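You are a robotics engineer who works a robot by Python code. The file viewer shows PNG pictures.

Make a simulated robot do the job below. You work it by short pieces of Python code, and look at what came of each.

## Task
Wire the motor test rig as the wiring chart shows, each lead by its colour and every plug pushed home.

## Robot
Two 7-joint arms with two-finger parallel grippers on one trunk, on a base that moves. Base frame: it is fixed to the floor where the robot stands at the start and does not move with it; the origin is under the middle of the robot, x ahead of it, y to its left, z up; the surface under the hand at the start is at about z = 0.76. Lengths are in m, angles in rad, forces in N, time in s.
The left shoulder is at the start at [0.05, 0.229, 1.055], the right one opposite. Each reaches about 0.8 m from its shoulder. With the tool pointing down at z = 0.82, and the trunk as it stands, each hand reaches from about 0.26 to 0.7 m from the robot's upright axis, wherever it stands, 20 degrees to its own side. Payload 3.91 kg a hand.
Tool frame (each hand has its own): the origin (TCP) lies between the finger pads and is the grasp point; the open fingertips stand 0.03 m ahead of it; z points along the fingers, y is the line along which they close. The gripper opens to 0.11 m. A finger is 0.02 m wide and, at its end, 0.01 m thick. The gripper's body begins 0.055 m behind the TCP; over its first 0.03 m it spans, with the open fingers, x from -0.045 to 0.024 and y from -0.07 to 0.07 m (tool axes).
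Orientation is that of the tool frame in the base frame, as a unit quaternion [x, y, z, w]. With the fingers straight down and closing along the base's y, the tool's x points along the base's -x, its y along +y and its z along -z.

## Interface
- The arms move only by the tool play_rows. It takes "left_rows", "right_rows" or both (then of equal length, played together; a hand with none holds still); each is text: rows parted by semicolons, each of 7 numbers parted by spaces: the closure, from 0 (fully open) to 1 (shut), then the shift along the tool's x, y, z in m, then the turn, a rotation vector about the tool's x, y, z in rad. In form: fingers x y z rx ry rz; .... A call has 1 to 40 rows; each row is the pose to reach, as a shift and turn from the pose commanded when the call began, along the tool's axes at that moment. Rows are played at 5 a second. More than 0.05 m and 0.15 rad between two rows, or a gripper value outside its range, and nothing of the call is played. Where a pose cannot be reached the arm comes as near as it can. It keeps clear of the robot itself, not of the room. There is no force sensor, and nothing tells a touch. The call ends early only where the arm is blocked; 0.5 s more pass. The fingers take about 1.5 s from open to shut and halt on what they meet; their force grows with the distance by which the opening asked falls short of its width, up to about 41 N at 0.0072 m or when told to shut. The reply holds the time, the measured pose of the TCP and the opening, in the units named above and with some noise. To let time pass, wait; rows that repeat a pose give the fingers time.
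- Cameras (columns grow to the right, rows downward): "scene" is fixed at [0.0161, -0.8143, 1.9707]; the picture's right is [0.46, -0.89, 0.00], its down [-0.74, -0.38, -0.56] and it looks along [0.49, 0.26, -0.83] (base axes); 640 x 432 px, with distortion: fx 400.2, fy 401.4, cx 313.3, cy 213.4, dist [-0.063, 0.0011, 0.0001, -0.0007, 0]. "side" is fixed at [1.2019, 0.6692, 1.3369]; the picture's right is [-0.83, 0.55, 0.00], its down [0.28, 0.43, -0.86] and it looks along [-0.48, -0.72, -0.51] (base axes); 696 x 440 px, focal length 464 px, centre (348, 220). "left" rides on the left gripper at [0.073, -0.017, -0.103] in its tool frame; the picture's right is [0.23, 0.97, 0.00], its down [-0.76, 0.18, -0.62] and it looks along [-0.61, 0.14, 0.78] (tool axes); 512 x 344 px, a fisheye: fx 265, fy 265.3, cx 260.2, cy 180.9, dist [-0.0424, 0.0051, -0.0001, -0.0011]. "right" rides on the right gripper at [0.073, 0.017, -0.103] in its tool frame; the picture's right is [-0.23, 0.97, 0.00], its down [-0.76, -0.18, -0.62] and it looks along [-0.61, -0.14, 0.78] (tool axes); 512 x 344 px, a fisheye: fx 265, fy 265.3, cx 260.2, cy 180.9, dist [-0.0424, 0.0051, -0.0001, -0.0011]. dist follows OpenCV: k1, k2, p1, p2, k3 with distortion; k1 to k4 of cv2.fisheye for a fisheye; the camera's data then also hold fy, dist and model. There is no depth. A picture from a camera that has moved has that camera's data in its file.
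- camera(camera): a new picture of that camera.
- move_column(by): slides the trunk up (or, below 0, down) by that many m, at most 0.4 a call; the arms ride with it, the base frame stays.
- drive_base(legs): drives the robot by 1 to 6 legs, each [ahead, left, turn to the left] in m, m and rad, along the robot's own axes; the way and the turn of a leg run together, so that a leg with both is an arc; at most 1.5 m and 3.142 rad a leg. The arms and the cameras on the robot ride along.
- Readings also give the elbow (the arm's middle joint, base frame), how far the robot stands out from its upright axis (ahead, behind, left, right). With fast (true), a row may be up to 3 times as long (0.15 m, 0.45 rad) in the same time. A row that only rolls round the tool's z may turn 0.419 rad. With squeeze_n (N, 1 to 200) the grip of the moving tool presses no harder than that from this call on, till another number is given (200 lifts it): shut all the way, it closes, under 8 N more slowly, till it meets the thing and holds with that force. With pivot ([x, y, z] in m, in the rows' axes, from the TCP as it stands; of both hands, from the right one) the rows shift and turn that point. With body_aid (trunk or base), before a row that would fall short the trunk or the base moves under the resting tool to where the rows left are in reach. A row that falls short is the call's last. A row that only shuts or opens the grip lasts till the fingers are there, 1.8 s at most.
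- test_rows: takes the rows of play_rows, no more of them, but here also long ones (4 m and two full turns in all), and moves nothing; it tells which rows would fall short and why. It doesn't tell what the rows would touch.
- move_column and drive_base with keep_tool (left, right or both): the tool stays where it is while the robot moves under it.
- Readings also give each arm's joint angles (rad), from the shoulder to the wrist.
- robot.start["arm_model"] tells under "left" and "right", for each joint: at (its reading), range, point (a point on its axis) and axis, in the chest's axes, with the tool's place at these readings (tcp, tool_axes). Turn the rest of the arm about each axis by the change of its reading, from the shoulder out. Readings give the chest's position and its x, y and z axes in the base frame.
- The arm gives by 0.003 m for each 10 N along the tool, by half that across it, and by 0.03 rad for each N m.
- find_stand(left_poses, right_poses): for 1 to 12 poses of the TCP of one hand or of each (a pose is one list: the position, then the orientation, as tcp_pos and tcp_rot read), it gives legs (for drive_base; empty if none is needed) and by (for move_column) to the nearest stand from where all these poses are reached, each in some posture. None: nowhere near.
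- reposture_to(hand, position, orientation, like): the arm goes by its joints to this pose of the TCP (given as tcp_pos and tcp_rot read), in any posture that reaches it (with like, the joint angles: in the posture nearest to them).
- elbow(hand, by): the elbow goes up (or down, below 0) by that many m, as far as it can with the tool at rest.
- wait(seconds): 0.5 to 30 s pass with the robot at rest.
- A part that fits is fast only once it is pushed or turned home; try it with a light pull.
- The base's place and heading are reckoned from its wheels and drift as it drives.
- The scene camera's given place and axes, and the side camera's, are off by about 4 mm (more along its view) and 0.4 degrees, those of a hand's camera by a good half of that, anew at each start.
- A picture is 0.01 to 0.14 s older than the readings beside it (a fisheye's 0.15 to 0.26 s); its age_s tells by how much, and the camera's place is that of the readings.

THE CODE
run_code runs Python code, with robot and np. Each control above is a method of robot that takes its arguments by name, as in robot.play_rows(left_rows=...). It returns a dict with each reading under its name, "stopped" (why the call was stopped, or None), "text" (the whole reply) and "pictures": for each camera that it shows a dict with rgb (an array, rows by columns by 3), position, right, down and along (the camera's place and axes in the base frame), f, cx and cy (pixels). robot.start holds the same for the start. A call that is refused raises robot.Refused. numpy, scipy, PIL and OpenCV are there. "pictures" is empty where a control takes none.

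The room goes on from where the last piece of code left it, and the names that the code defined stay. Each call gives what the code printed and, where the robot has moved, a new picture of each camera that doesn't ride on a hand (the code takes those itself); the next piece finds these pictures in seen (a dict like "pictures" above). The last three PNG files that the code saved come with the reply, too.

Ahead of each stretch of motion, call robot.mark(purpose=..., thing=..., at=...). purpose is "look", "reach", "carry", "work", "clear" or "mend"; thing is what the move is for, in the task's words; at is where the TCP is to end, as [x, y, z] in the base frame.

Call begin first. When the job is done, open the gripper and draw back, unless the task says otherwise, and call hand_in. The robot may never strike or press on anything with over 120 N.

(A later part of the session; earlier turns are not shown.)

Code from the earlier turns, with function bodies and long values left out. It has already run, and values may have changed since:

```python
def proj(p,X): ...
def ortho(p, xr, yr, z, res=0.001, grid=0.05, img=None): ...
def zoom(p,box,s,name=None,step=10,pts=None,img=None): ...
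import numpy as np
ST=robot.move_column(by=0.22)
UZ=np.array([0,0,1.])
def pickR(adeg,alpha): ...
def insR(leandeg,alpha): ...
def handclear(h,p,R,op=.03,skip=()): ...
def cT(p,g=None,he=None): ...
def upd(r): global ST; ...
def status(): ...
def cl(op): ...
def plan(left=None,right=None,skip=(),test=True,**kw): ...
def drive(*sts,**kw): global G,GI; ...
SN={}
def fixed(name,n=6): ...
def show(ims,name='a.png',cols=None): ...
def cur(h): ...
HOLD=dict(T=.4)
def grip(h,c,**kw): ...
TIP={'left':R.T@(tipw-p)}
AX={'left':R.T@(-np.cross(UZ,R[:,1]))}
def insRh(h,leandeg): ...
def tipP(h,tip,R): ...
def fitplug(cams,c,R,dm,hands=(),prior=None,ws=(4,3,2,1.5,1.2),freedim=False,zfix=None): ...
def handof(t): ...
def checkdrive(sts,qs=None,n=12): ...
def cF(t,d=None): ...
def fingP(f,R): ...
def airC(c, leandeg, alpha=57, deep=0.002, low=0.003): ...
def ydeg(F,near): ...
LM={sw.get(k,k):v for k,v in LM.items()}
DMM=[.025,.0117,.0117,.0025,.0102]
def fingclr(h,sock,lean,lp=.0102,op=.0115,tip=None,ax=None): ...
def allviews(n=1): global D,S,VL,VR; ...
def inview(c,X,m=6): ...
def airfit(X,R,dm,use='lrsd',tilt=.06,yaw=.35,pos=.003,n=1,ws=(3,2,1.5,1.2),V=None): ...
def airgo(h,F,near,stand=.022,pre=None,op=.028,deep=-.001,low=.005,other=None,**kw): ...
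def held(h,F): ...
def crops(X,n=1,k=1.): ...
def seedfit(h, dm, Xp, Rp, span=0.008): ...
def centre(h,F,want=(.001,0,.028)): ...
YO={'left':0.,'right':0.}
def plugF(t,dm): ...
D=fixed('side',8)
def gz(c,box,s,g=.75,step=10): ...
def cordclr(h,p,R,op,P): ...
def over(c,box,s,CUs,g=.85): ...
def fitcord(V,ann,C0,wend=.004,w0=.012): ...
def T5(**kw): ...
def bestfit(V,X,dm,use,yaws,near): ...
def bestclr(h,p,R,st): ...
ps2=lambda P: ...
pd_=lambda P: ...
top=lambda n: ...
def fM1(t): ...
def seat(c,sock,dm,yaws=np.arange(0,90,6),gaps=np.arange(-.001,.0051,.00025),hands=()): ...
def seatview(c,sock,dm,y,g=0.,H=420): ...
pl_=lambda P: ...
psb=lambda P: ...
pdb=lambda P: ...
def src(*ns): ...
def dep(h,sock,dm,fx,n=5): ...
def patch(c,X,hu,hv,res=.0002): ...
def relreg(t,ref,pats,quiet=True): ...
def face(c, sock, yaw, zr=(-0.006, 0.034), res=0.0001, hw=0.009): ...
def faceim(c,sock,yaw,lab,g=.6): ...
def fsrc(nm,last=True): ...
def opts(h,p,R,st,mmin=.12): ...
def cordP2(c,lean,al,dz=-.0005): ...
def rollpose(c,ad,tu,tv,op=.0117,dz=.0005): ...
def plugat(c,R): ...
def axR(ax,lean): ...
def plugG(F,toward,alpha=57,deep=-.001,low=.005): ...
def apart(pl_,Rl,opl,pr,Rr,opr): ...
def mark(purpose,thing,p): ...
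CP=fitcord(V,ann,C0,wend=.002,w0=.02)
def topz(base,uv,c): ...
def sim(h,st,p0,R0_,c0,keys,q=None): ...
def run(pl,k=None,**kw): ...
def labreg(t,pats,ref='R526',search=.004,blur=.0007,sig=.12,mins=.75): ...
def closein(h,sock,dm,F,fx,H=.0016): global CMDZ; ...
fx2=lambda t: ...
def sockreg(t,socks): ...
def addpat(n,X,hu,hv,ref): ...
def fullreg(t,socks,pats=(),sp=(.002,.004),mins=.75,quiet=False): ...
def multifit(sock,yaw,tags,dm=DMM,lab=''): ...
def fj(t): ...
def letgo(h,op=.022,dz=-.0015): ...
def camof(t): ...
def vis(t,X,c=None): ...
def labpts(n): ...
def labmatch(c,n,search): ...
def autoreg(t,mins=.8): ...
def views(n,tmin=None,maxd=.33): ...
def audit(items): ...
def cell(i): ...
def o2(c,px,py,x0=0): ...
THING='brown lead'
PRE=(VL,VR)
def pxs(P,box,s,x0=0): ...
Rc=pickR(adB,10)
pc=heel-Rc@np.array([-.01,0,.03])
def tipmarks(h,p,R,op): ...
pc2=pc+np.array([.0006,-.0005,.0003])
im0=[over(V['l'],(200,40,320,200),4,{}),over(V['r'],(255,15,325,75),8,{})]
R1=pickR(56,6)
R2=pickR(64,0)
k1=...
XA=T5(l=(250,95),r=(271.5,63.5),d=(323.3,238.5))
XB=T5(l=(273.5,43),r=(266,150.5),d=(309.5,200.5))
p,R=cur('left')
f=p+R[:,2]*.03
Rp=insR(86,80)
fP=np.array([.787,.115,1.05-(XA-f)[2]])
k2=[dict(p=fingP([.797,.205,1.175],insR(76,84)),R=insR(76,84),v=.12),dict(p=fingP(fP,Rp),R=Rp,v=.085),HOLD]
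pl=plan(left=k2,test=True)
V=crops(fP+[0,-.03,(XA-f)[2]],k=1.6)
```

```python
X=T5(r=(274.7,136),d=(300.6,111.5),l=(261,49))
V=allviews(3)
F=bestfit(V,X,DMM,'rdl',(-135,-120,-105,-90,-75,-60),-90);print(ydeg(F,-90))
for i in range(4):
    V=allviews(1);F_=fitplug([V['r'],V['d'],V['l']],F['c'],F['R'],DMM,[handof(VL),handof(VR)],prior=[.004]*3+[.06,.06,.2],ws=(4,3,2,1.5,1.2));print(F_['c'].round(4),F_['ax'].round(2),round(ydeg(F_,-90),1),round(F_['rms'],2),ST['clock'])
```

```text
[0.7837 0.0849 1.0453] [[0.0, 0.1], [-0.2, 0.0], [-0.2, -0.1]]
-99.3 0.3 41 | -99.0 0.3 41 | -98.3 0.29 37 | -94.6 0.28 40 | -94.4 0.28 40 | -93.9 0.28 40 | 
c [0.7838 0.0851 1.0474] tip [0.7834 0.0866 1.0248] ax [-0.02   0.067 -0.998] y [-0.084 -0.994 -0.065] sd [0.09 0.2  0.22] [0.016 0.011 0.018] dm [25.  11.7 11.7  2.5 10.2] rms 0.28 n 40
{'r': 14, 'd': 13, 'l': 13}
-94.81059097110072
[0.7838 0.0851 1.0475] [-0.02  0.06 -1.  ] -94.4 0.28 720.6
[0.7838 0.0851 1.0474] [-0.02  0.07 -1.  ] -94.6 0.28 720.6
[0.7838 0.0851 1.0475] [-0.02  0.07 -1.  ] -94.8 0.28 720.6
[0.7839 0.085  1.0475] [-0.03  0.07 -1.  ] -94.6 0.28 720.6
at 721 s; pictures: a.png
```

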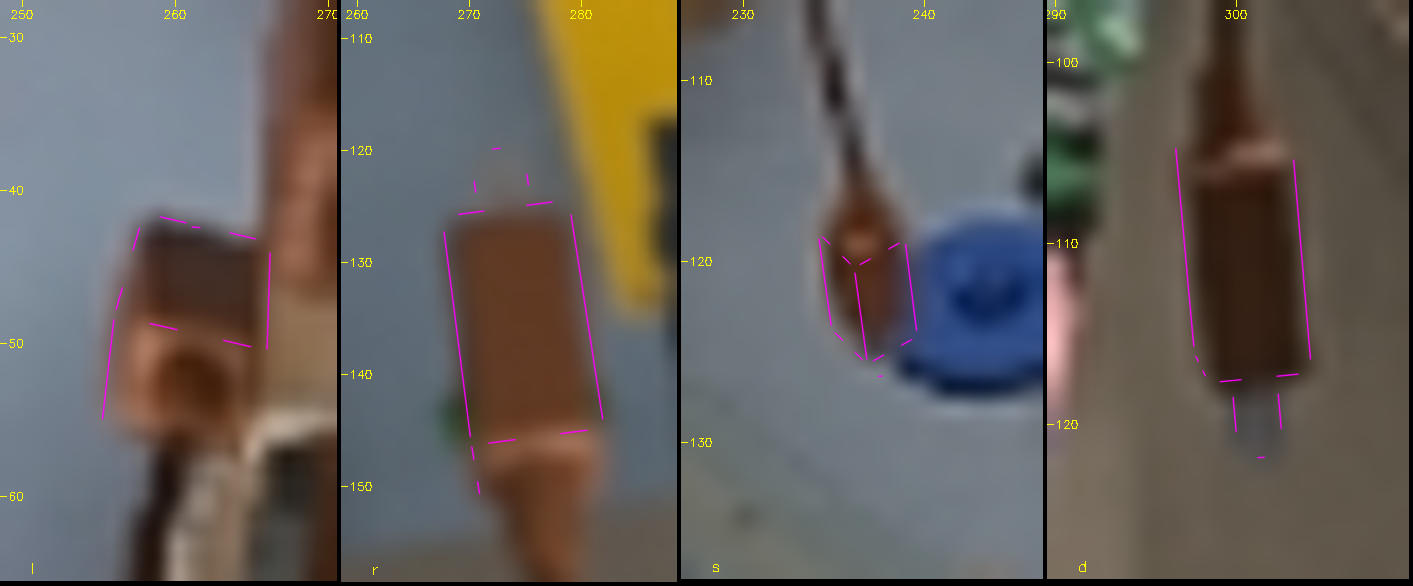

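```python
airgo('right',F,-90,stand=.025,deep=0,low=.006,alpha=59)
V=allviews(3);Xs=seedfit('right',DMM,F['c'],F['R'])
F2=airfit(Xs,F['R'],DMM,'rdl',V=V,pos=.004,yaw=.15);held('right',F2);print(ydeg(F2,-90))
```

```text
lean -94.8
right rows 13 err 0.0001 arm 0.157 sign row 6 hand 0.071 sign row 5 margin 0.52 j3 qend [ 1.86  0.43 -2.04  1.82  1.91 -0.59 -0.25]
arms apart 0.112 row 9; tips 0.217..0.227 end 0.224
right off target [ 1.1 -0.2  1.3] mm [0.001  0.0024 0.0014] q [ 1.85  0.44 -2.02  1.82  1.91 -0.61 -0.25] op 0.0282
want centre [-0.0007 -0.      0.0288]
c [0.7851 0.0796 1.0478] tip [0.7843 0.0811 1.0252] ax [-0.033  0.066 -0.997] y [-0.167 -0.984 -0.06 ] sd [0.07 0.21 0.15] [0.015 0.007 0.012] dm [25.  11.7 11.7  2.5 10.2] rms 0.36 n 30
{'r': 15, 'd': 10, 'l': 5}
right TIP [0.0159 0.0002 0.046 ] AX [0.517 0.036 0.855] centre [ 0.0041 -0.0006  0.0265]
-99.63930593553359
at 723 s; pictures: scene, side, a.png
```

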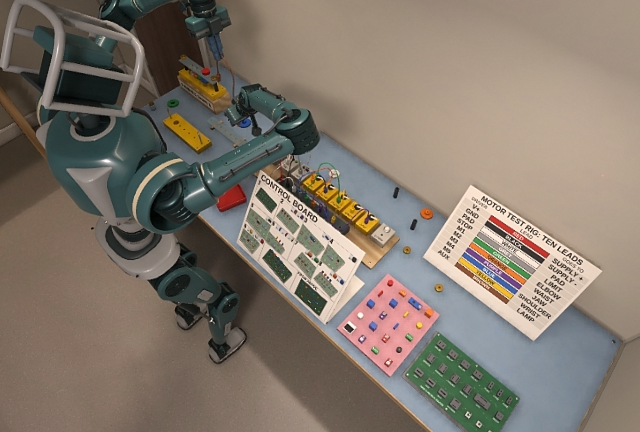

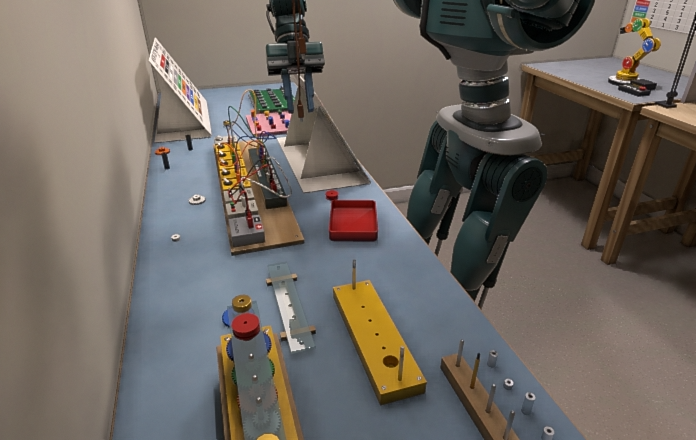

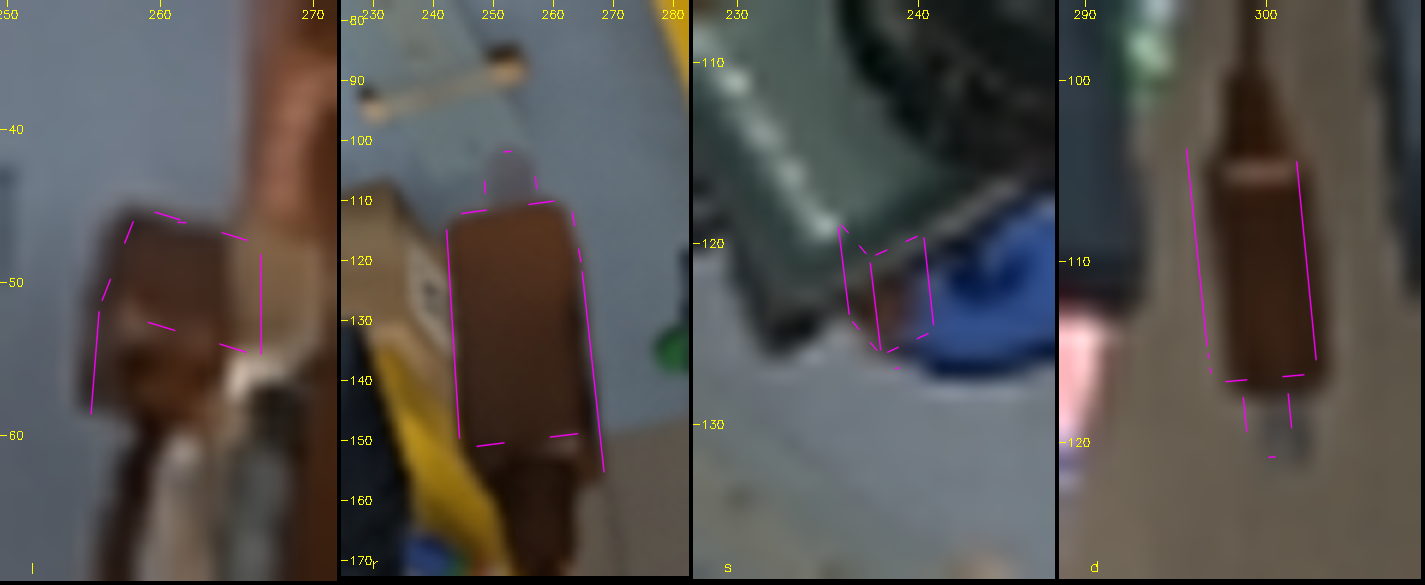

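```python
for i in range(3):
    V=allviews(2);F_=fitplug([V['r'],V['d'],V['l']],F2['c'],F2['R'],DMM,[handof(VL),handof(VR)],prior=[.004]*3+[.06,.06,.2],ws=(4,3,2,1.5,1.2));print(F_['c'].round(4),F_['ax'].round(2),round(ydeg(F_,-90),1),round(F_['rms'],2),F_['n'],ST['clock'])
V=allviews(3);Xs=seedfit('right',DMM,F_['c'],F_['R'],span=.004)
F2=airfit(Xs,F_['R'],DMM,'rdl',V=V,pos=.004,yaw=.15);held('right',F2);print(ydeg(F2,-90))
```

```text
[0.7851 0.0796 1.0478] [-0.03  0.07 -1.  ] -99.6 0.34 29 723.3
[0.785  0.0794 1.0479] [-0.03  0.07 -1.  ] -100.0 0.34 28 723.3
[0.7851 0.0795 1.0479] [-0.03  0.07 -1.  ] -99.8 0.34 29 723.3
c [0.7851 0.0795 1.0478] tip [0.7843 0.081  1.0252] ax [-0.031  0.065 -0.997] y [-0.169 -0.984 -0.059] sd [0.07 0.22 0.15] [0.014 0.006 0.012] dm [25.  11.7 11.7  2.5 10.2] rms 0.36 n 30
{'r': 15, 'd': 10, 'l': 5}
right TIP [0.0159 0.0001 0.0459] AX [0.517 0.034 0.855] centre [ 0.0042 -0.0006  0.0265]
-99.75745357845855
at 723 s; pictures: a.png
```

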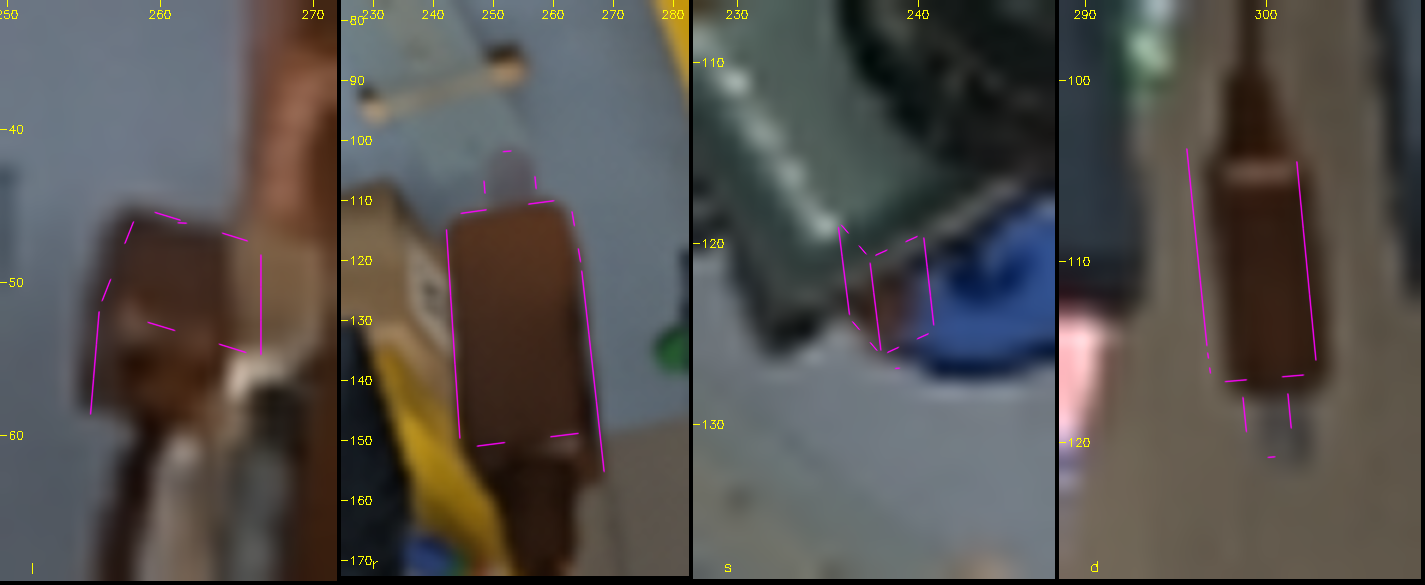

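```python
Fm=dict(F2);Fm['c']=F2['c']+[0,.0022,-.0006]
centre('right',Fm,want=(-.0005,0,.028))
r=grip('right',1.0);YO['right']=0
t_=AX['right'].copy();t_[1]=0;t_/=np.linalg.norm(t_);TIP['right']=np.array([.0005,0,.0275])+t_*.0227;AX['right']=t_
V=allviews(5);F0=plugF(VR,DMM);Xs=seedfit('right',DMM,F0['c'],F0['R'],span=.003)
F=airfit(Xs,F0['R'],DMM,'rd',V=V,tilt=.05,yaw=.01,pos=.003,ws=(3,2,1.5,1.2));held('right',F)
```

```text
shift [ 0.2 -2.5 -2.1]
right moved [ 0.3 -2.4 -3.6] asked [ 0.2 -2.5 -2.1] op 0.0202 t 724.0
right opening 0.0107 t 724.6
c [0.7851 0.082  1.047 ] tip [0.7856 0.0826 1.0243] ax [ 0.023  0.025 -0.999] y [0.078 0.997 0.026] sd [0.19 0.4  0.23] [0.027 0.013 0.01 ] dm [25.  11.7 11.7  2.5 10.2] rms 0.30 n 20
{'r': 9, 'd': 11}
right TIP [ 0.011  -0.0002  0.046 ] AX [ 0.549 -0.022  0.836] centre [-0.0014  0.0003  0.027 ]
at 725 s; pictures: scene, side, a.png
```

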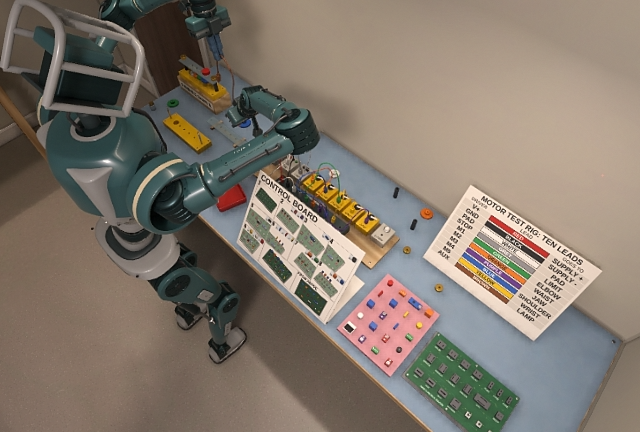

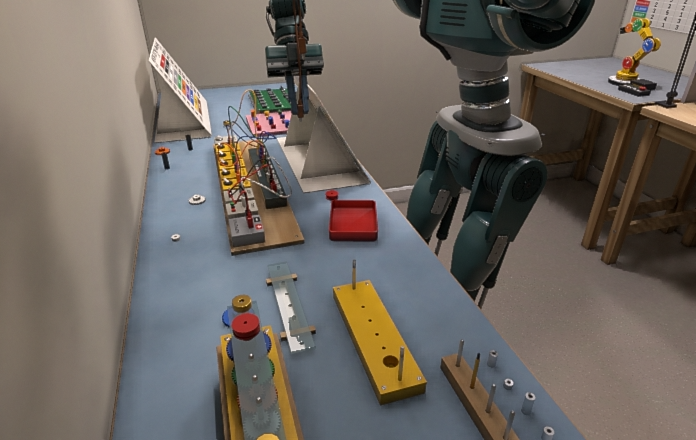

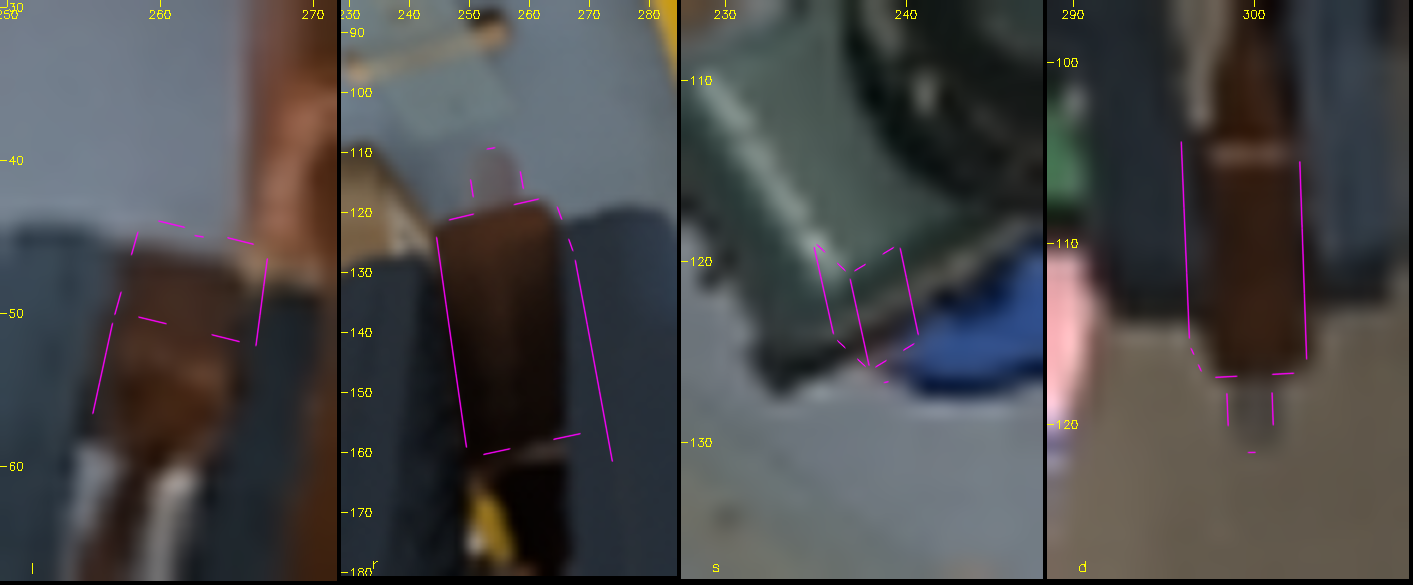

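```python
a_=np.radians(57.8);AX['right']=np.array([np.cos(a_),0,np.sin(a_)]);TIP['right'][1]=0
LJ=[t for t in SN if t[0]=='L' and 695<SN[t]['clock']<697][-1];RJ=[t for t in SN if t[0]=='R' and 695<SN[t]['clock']<697][-1];print(LJ,RJ,PRE)
S=fixed('scene',8);D=fixed('side',8)
V=dict(l=cT(LJ),r=cT(RJ),s=S,d=D,q=cT(PRE[1]),p=cT(PRE[0]))
show([gz(S,(305,160,385,250),7,.8),gz(D,(215,80,285,175),7,.8),gz(V['l'],(185,0,325,160),4.2,.8)],'a.png')
show([gz(V['q'],(130,0,400,160),3.4,.8,20),gz(V['p'],(200,40,470,200),3.4,.8,20)],'b.png')
```

```text
L580 R580 ('L581', 'R581')
at 725 s; pictures: a.png, b.png
```

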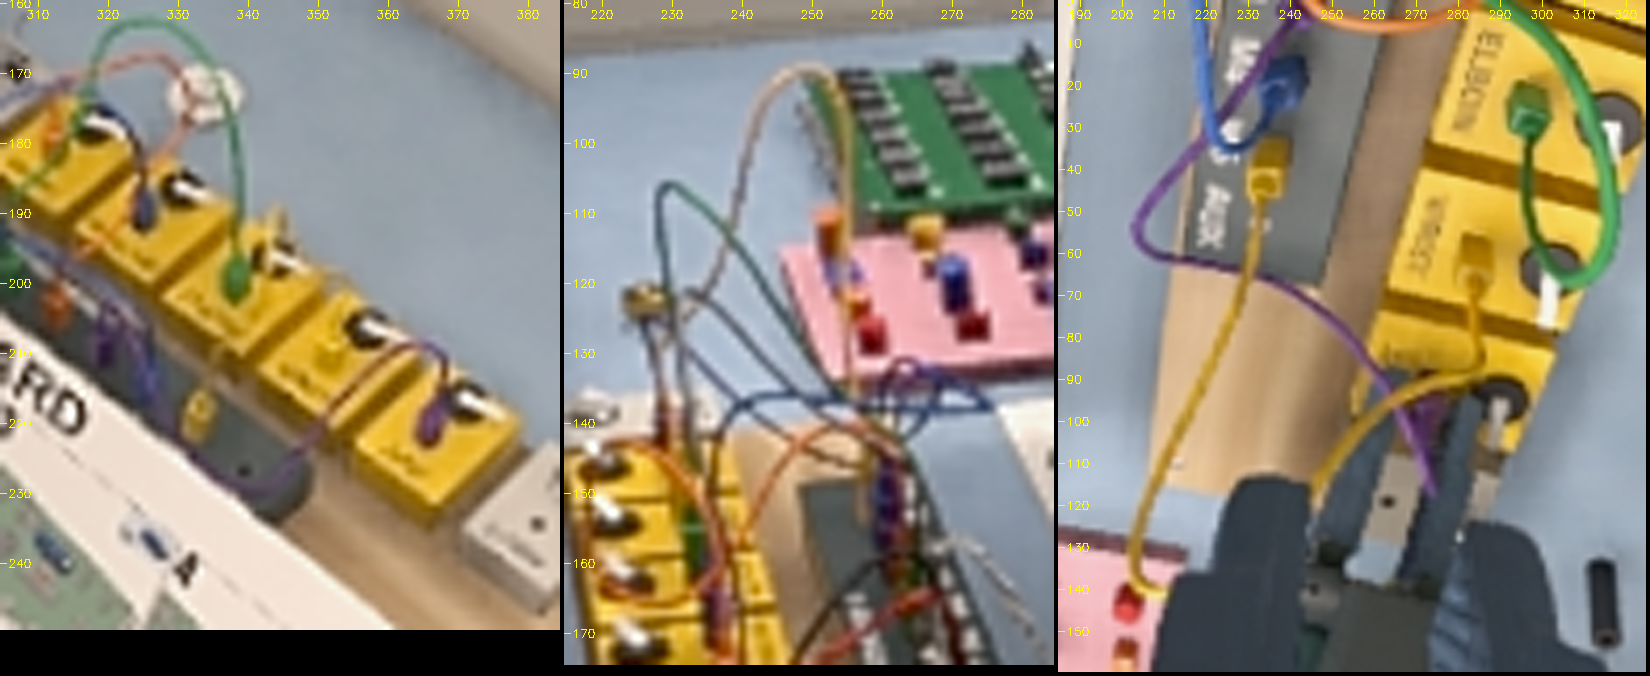

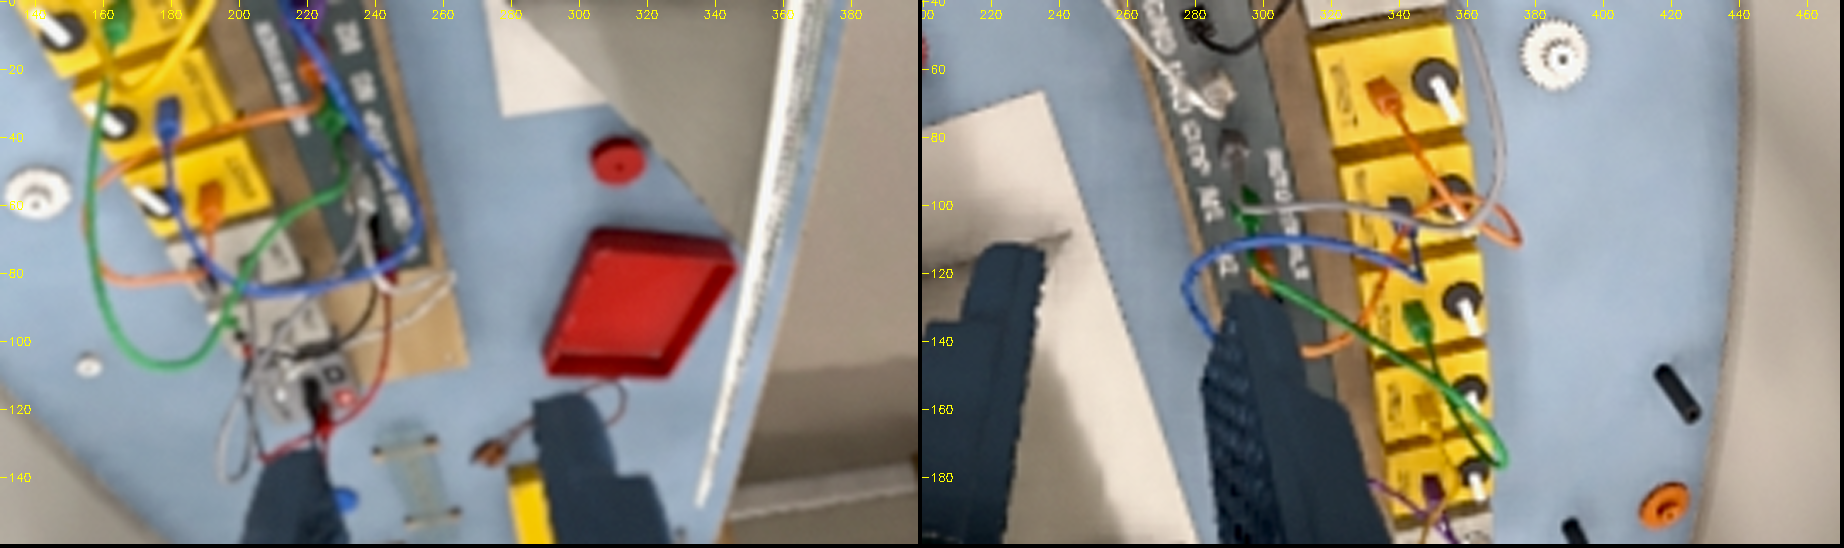

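```python
sb,db,lb=(305,160),(215,80),(185,0)
annY=dict(l=pxs([(1262,215),(1240,300),(1205,390),(1165,480),(1140,550),(1150,590),(1320,485),(1360,425),(1420,385),(1478,360),(1478,310)],lb,4.2,1058),
 d=pxs([(852,400),(848,280),(847,170),(840,100),(808,67),(770,90),(745,170),(728,260),(700,305),(675,320)],db,7,564))
C0=[LM['M5']+[0,0,.036],[.832,-.31,.88],[.828,-.315,.93],[.83,-.32,.975],[.845,-.325,.99],[.865,-.325,.965],[.885,-.325,.92],[.905,-.33,.89],[.91,-.333,.865],LM['wrist']+[0,0,.036]]
CY=fitcord(V,annY,C0,wend=.002,w0=.02);s=np.r_[0,np.cumsum(np.linalg.norm(np.diff(CY,axis=0),axis=1))];print(s[-1])
for a_ in np.arange(0,s[-1],.025): print(round(a_,2),CY[np.searchsorted(s,a_)].round(3),end=' ')
print();s=np.r_[0,np.cumsum(np.linalg.norm(np.diff(CP,axis=0),axis=1))]
for a_ in np.arange(0,s[-1],.025): print(round(a_,2),CP[np.searchsorted(s,a_)].round(3),end=' ')
print(LM['M5'],LM['AUX'],LM['wrist'],LM['jaw'],LM['lamp'])
show([over(V['s'],(305,160,385,250),6,{'p':CY,'b':CP}),over(V['d'],(215,80,285,175),6,{'p':CY,'b':CP}),over(V['l'],(185,0,325,160),3.8,{'p':CY,'b':CP})],'a.png')
show([over(V['q'],(130,0,300,100),5,{'p':CY,'b':CP}),over(V['r'],(300,80,460,220),4,{'p':CY,'b':CP})],'b.png')
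```

```text
cost 9.8
0.3303648731894843
0.0 [ 0.836 -0.309  0.838] 0.02 [ 0.839 -0.311  0.864] 0.05 [ 0.84  -0.316  0.889] 0.08 [ 0.838 -0.323  0.912] 0.1 [ 0.834 -0.331  0.935] 0.12 [ 0.831 -0.336  0.96 ] 0.15 [ 0.835 -0.34   0.983] 0.18 [ 0.856 -0.338  0.975] 0.2 [ 0.868 -0.335  0.952] 0.22 [ 0.875 -0.333  0.929] 0.25 [ 0.885 -0.331  0.907] 0.28 [ 0.902 -0.33   0.888] 0.3 [ 0.915 -0.33   0.868] 0.32 [ 0.912 -0.331  0.842] 
0.0 [ 0.909 -0.395  0.835] 0.02 [ 0.912 -0.393  0.861] 0.05 [ 0.911 -0.382  0.881] 0.08 [ 0.897 -0.361  0.877] 0.1 [ 0.882 -0.349  0.862] 0.12 [ 0.867 -0.346  0.843] 0.15 [ 0.85  -0.349  0.826] 0.18 [ 0.826 -0.349  0.827] 0.2 [ 0.808 -0.34   0.841] 0.22 [ 0.799 -0.325  0.859] 0.25 [ 0.803 -0.305  0.874] 0.28 [ 0.814 -0.285  0.88 ] 0.3 [ 0.824 -0.263  0.872] 0.32 [ 0.83  -0.251  0.852] [ 0.8341 -0.309   0.8023] [ 0.8341 -0.341   0.8023] [ 0.91   -0.3311  0.8022] [ 0.91   -0.395   0.8022] [ 0.91   -0.465   0.8022]
at 725 s; pictures: a.png, b.png
```

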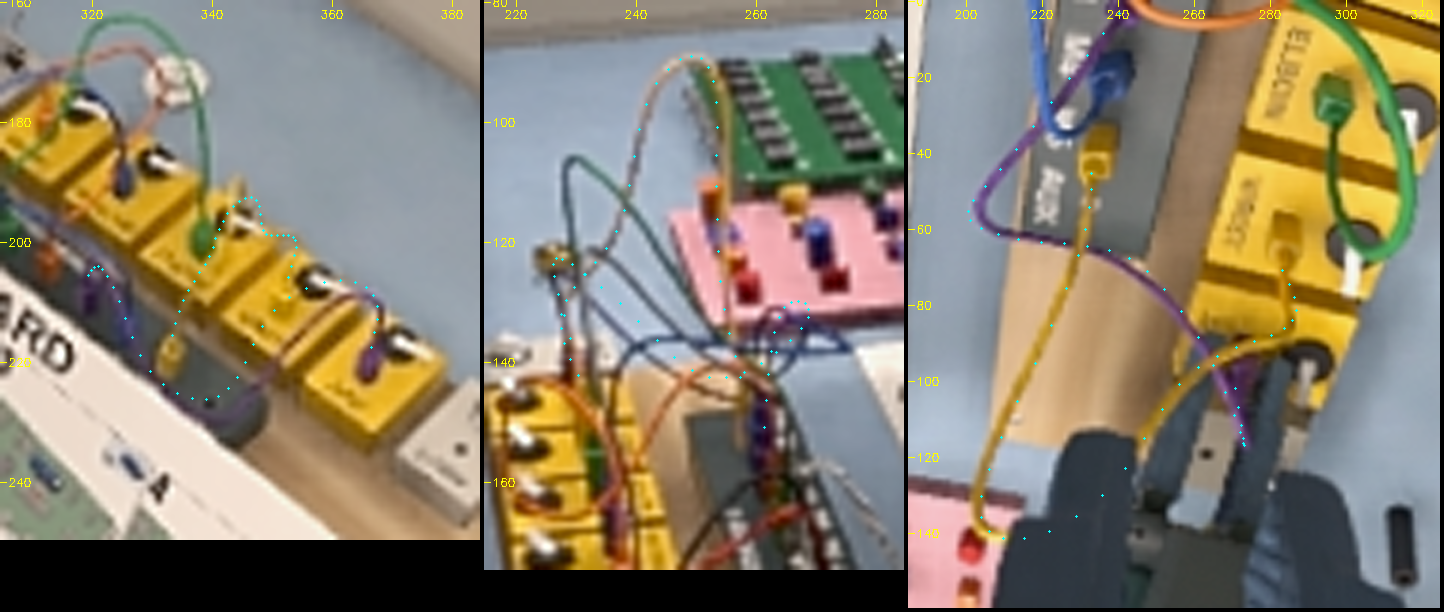

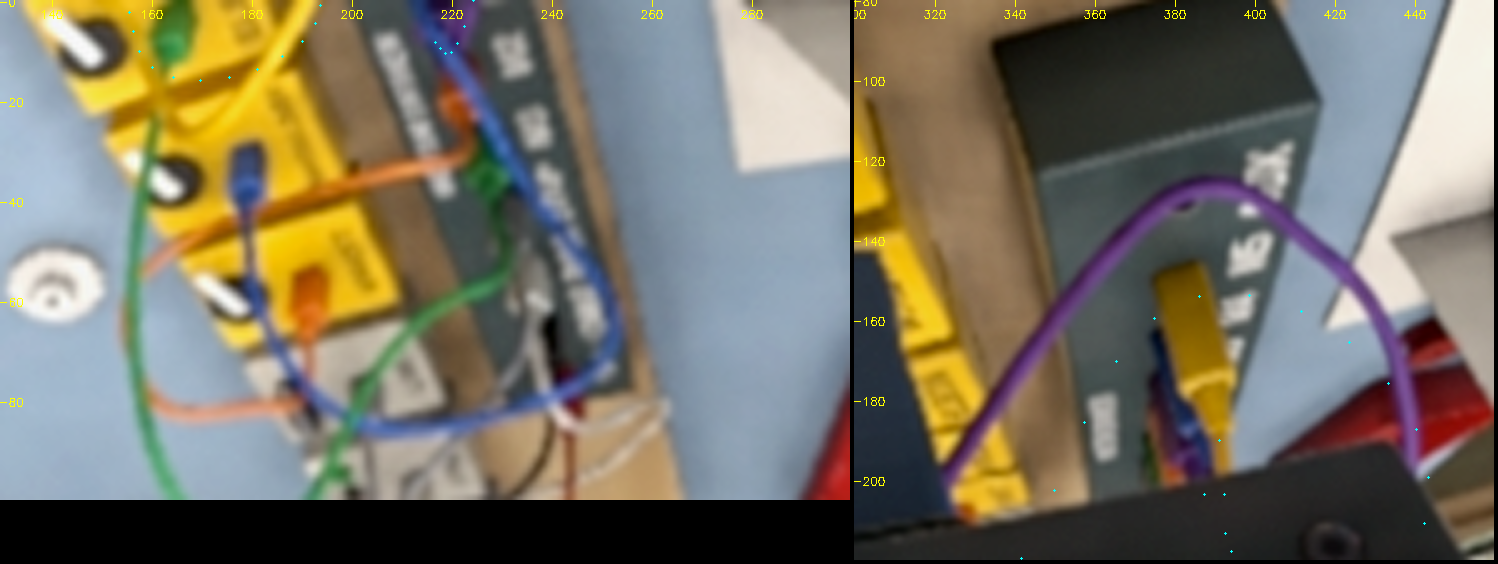

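```python
annP=dict(l=pxs([(1302,22),(1260,80),(1205,140),(1155,195),(1137,235),(1165,260),(1250,275),(1320,310),(1370,365),(1405,425)],lb,4.2,1058),
 r=pxs([(955,470),(1040,345),(1110,255),(1170,200),(1210,188),(1270,205),(1340,270),(1395,350),(1410,450)],(300,80),4,854),
 s=pxs([(440,360),(410,345),(360,385),(320,430),(280,470),(240,482),(200,465),(165,420)],sb,7))
s=np.r_[0,np.cumsum(np.linalg.norm(np.diff(CP,axis=0),axis=1))];C0=[CP[np.searchsorted(s,a_)] for a_ in np.linspace(0,s[-1]-1e-6,13)]
CP=fitcord(V,annP,C0,wend=.002,w0=.012);s=np.r_[0,np.cumsum(np.linalg.norm(np.diff(CP,axis=0),axis=1))]
for a_ in np.arange(0,s[-1],.02): print(round(a_,2),CP[np.searchsorted(s,a_)].round(3),end=' ')
print()
annY['q']=pxs([(810*0+160*1,65),(200,128),(240,100),(285,35)],(130,0),5)
CY=fitcord(V,annY,C0=[CY[i] for i in np.linspace(0,len(CY)-1,11).astype(int)],wend=.002,w0=.02);s=np.r_[0,np.cumsum(np.linalg.norm(np.diff(CY,axis=0),axis=1))]
for a_ in np.arange(0,s[-1],.025): print(round(a_,2),CY[np.searchsorted(s,a_)].round(3),end=' ')
print()
SR=(.348,-.29,.08);st=SR+(1.262,)
for sock,ln in(('AUX',-75),('AUX',-82),('AUX',-90),('AUX',-100),('lamp',-80),('lamp',-90),('lamp',-100),('lamp',-110)):
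    R_=insRh('right',ln);pt=tipP('right',LM[sock]-UZ*.01,R_);print(sock,ln,bestclr('right',pt,R_,st),handclear('right',pt,R_,.012,skip=('driver','mods'))[:2],'purple',round(cordclr('right',pt,R_,.0117,CP),4),'yellow',round(cordclr('right',pt,R_,.0117,CY),4),fingclr('right',sock,ln))
show([over(V['s'],(305,160,385,250),6,{'p':CY,'b':CP}),over(V['r'],(300,80,460,220),4,{'p':CY,'b':CP}),over(V['l'],(185,0,325,160),3.8,{'p':CY,'b':CP})],'a.png')
```

```text
cost 13.8
0.0 [ 0.909 -0.395  0.835] 0.02 [ 0.914 -0.393  0.856] 0.04 [ 0.911 -0.385  0.873] 0.06 [ 0.9   -0.372  0.866] 0.08 [ 0.888 -0.366  0.85 ] 0.1 [ 0.876 -0.362  0.836] 0.12 [ 0.861 -0.359  0.822] 0.14 [ 0.845 -0.36   0.811] 0.16 [ 0.825 -0.358  0.812] 0.18 [ 0.813 -0.351  0.825] 0.2 [ 0.804 -0.34   0.839] 0.22 [ 0.801 -0.325  0.851] 0.24 [ 0.804 -0.309  0.863] 0.26 [ 0.811 -0.293  0.874] 0.28 [ 0.82  -0.276  0.874] 0.3 [ 0.829 -0.262  0.865] 0.32 [ 0.835 -0.251  0.848] 
cost 8.7
0.0 [ 0.837 -0.309  0.838] 0.02 [ 0.839 -0.317  0.863] 0.05 [ 0.838 -0.326  0.887] 0.08 [ 0.836 -0.334  0.911] 0.1 [ 0.832 -0.341  0.935] 0.12 [ 0.83  -0.344  0.957] 0.15 [ 0.835 -0.342  0.981] 0.18 [ 0.852 -0.333  0.986] 0.2 [ 0.862 -0.335  0.963] 0.22 [ 0.872 -0.337  0.939] 0.25 [ 0.879 -0.334  0.917] 0.28 [ 0.893 -0.331  0.896] 0.3 [ 0.911 -0.33   0.879] 0.32 [ 0.914 -0.33   0.855] 
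AUX -75 (0.063, -2.33, 0.03) (np.float64(0.050740415127861836), 'knobs') purple -0.0002 yellow 0.0017 (9, None, 0)
AUX -82 (0.056, -2.35, 0.025) (np.float64(0.05252263428219541), 'knobs') purple 0.0001 yellow 0.0076 (9, None, 0)
AUX -90 (0.048, -2.36, 0.02) (np.float64(0.05303192683503517), 'board') purple -0.0004 yellow 0.0138 (9, None, 0)
AUX -100 (0.036, -2.37, 0.009) (np.float64(0.05303192683503517), 'board') purple -0.0005 yellow 0.0139 (9, None, 0)
lamp -80 (0.078, -2.05, 0.073) (np.float64(0.0009786224581324159), 'knobs') purple 0.0626 yellow 0.1248 (9, None, 0)
lamp -90 (0.09, -2.17, 0.081) (np.float64(0.0010215036940321477), 'knobs') purple 0.0637 yellow 0.1268 (9, None, 0)
lamp -100 (0.091, -2.18, 0.083) (np.float64(0.0018033771651392756), 'knobs') purple 0.0623 yellow 0.1218 (9, None, 0)
lamp -110 (0.084, -2.3, 0.077) (np.float64(0.0034684805436332837), 'knobs') purple 0.0598 yellow 0.1102 (9, None, 0)
at 725 s; pictures: a.png
```

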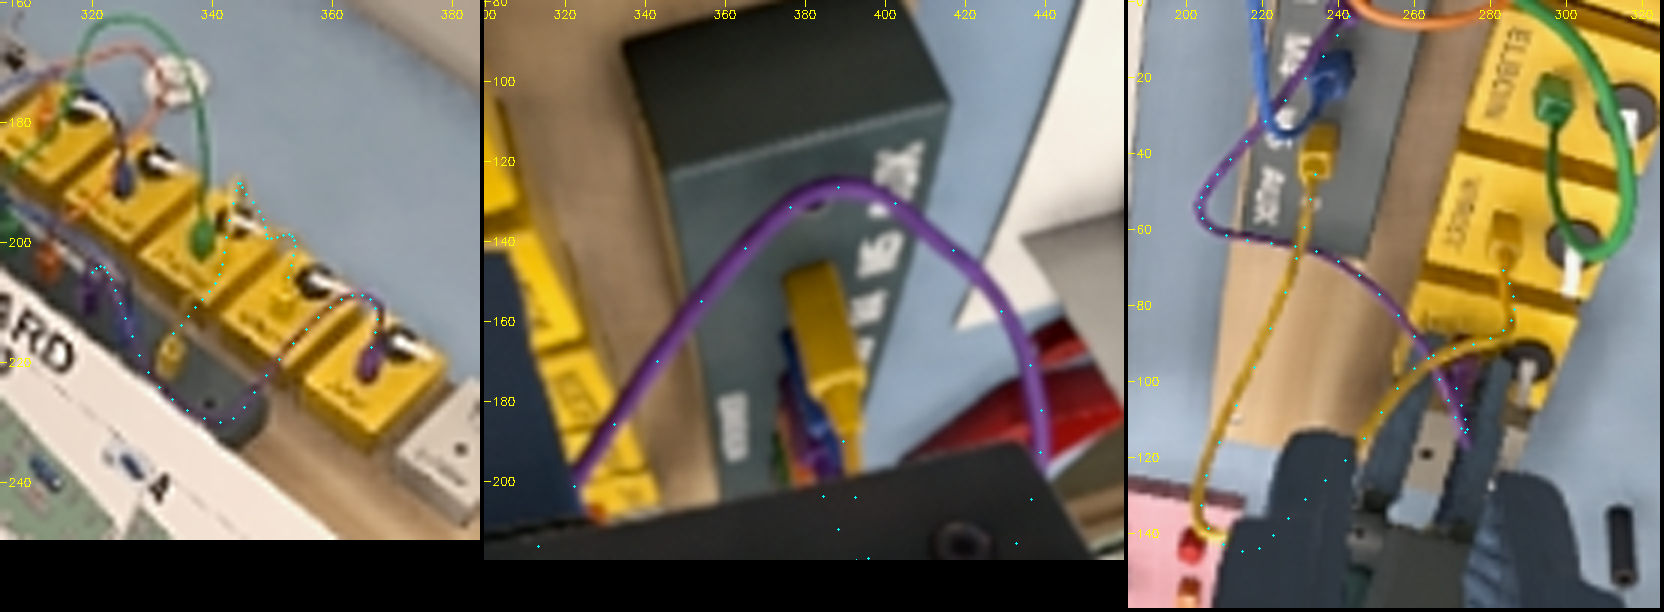

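```python
checkdrive([SR])
for al in(45,48,52,57):
    ax=np.array([np.cos(np.radians(al)),0,np.sin(np.radians(al))]);tp=np.array([-.0005,0,.028])+ax*.0227
    for ln in(-80,-90,-105,-120,-135):
        R_=insR(ln,al);pt=LM['lamp']-UZ*.01-R_@tp;hc=handclear('right',pt,R_,.012,skip=('driver','mods'));hc2=handclear('right',pt,R_,.012,skip=('driver','mods','knobs'))
        print(al,ln,bestclr('right',pt,R_,st),round(hc[0],4),hc[1],round(hc2[0],3),hc2[1])
for ll,la in((90,40),(75,45),(60,50)):
    fo=np.array([.91,-.365,1.015]);Ro=insR(ll,la);X=fo-UZ*.09
    print(ll,la,'left',bestclr('left',fingP(fo,Ro),Ro,st),opts('left',fingP(fo,Ro),Ro,st),[ (ld,al,apart(fingP(fo,Ro),Ro,.002,*airC(X,ld,al,-.001,.005),.026)) for ld in(-90,-60) for al in(45,50,57)])
show([ortho(cF(RJ),(.87,.97),(-.51,-.41),.802,.0002,.01),zoom(SN[RJ],(80,0,280,130),4,None,20)],'a.png')
fsrc('envd');fsrc('airC')
```

```text
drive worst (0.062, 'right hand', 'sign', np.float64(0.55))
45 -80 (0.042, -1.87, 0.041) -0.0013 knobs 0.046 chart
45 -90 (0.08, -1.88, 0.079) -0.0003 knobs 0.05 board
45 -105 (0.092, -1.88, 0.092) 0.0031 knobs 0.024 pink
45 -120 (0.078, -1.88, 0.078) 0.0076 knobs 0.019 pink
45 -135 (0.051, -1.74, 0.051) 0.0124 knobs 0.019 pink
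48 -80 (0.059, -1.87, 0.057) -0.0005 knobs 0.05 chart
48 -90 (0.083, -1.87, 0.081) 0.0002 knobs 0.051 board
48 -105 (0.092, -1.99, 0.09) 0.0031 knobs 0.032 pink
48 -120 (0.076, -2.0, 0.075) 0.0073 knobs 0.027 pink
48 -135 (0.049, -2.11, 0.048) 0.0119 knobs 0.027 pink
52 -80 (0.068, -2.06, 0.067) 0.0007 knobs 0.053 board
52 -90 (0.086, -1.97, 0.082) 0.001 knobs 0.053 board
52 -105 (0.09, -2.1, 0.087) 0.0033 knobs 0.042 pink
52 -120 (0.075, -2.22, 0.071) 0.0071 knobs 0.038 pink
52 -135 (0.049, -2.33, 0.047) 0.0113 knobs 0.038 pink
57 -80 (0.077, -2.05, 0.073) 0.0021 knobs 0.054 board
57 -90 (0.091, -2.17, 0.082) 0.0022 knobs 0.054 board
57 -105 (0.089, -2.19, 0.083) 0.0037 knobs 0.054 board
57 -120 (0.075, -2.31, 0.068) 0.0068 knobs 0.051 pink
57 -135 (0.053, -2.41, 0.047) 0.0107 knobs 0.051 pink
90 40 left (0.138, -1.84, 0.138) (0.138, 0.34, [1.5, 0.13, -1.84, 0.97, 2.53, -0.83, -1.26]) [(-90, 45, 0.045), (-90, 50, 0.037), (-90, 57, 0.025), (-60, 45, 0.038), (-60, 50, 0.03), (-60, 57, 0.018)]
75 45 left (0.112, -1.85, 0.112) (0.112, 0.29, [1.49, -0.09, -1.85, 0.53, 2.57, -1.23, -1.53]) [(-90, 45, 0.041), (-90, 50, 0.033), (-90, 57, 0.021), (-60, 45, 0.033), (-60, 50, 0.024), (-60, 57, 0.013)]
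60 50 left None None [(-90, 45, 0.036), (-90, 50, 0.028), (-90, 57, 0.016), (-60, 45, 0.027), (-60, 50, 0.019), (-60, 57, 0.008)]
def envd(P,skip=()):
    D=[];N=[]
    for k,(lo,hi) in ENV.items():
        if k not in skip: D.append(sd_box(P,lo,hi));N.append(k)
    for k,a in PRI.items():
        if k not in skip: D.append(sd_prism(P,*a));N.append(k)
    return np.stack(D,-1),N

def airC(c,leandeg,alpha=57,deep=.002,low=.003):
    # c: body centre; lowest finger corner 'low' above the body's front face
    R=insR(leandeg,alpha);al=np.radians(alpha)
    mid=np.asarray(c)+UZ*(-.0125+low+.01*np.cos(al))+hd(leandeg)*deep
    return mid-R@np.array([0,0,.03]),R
at 725 s; pictures: a.png
```

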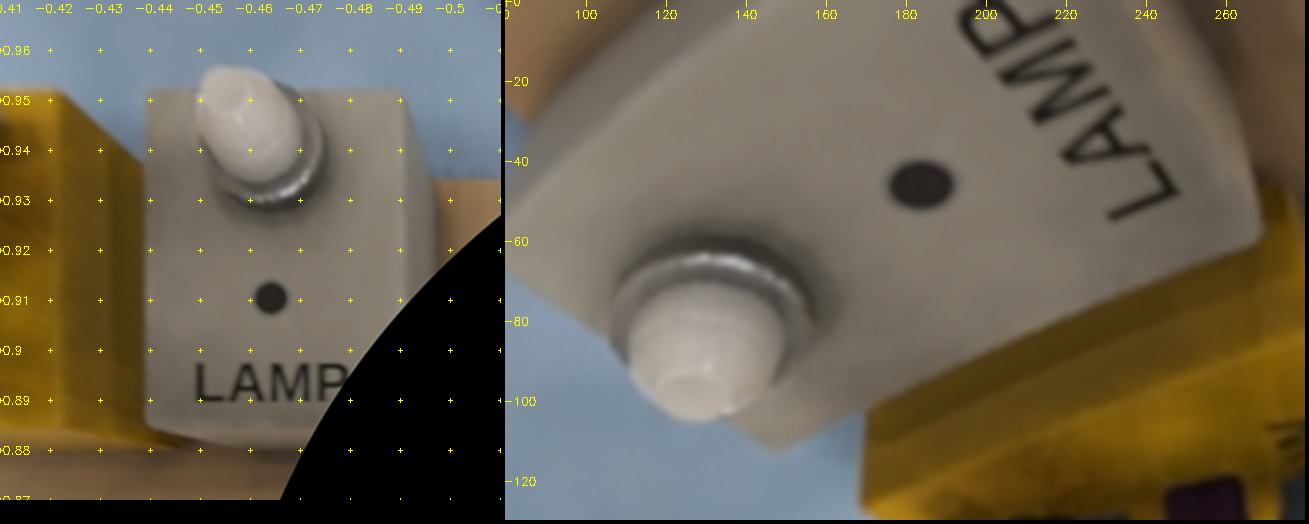

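```python
THING='brown lead, first plug to AUX'
LEAN=-82;Ri=insRh('right',LEAN)
mark('carry',THING,tipP('right',LM['AUX']+UZ*.0065,Ri))
r=drive(SR);print(r['stopped']);status()
V=allviews(5)
for t in(VL,VR):
    SN[t]['hands']=[handof(VL),handof(VR)];SN[t]['dp']=np.zeros(6);print(t,autoreg(t),(SN[t]['dp']*1e3).round(1),SN[t].get('res'))
show([zoom(SN[VL],(100,0,420,230),2.6,None,50,[proj(V['l'],LM[n]) for n in LM if inview(V['l'],LM[n])]),zoom(SN[VR],(100,0,420,230),2.6,None,50,[proj(V['r'],LM[n]) for n in LM if inview(V['r'],LM[n])])],'a.png')
```

```text
legs [[-0.016, -0.309, 0.031]] now [ 0.3492 -0.2945  0.0785  1.2593]
None
t 727.8 stance [ 0.3492 -0.2945  0.0785  1.2593]
left p [ 0.7883 -0.1813  1.2979] z [-0.007 -0.178 -0.984] x [ 0.034  0.983 -0.179] op 0.0023 q [ 1.91  0.47 -1.32  1.49  1.97 -1.83 -0.52] armclr 0.295 sign
right p [ 0.7881 -0.2374  1.068 ] z [ 0.027  0.569 -0.822] x [-0.042 -0.82  -0.57 ] op 0.0107 q [ 1.86  0.44 -2.04  1.82  1.92 -0.59 -0.27] armclr 0.151 sign
L600 {} [0. 0. 0. 0. 0. 0.] None
R600 {} [0. 0. 0. 0. 0. 0.] None
at 728 s; pictures: scene, side, a.png
```

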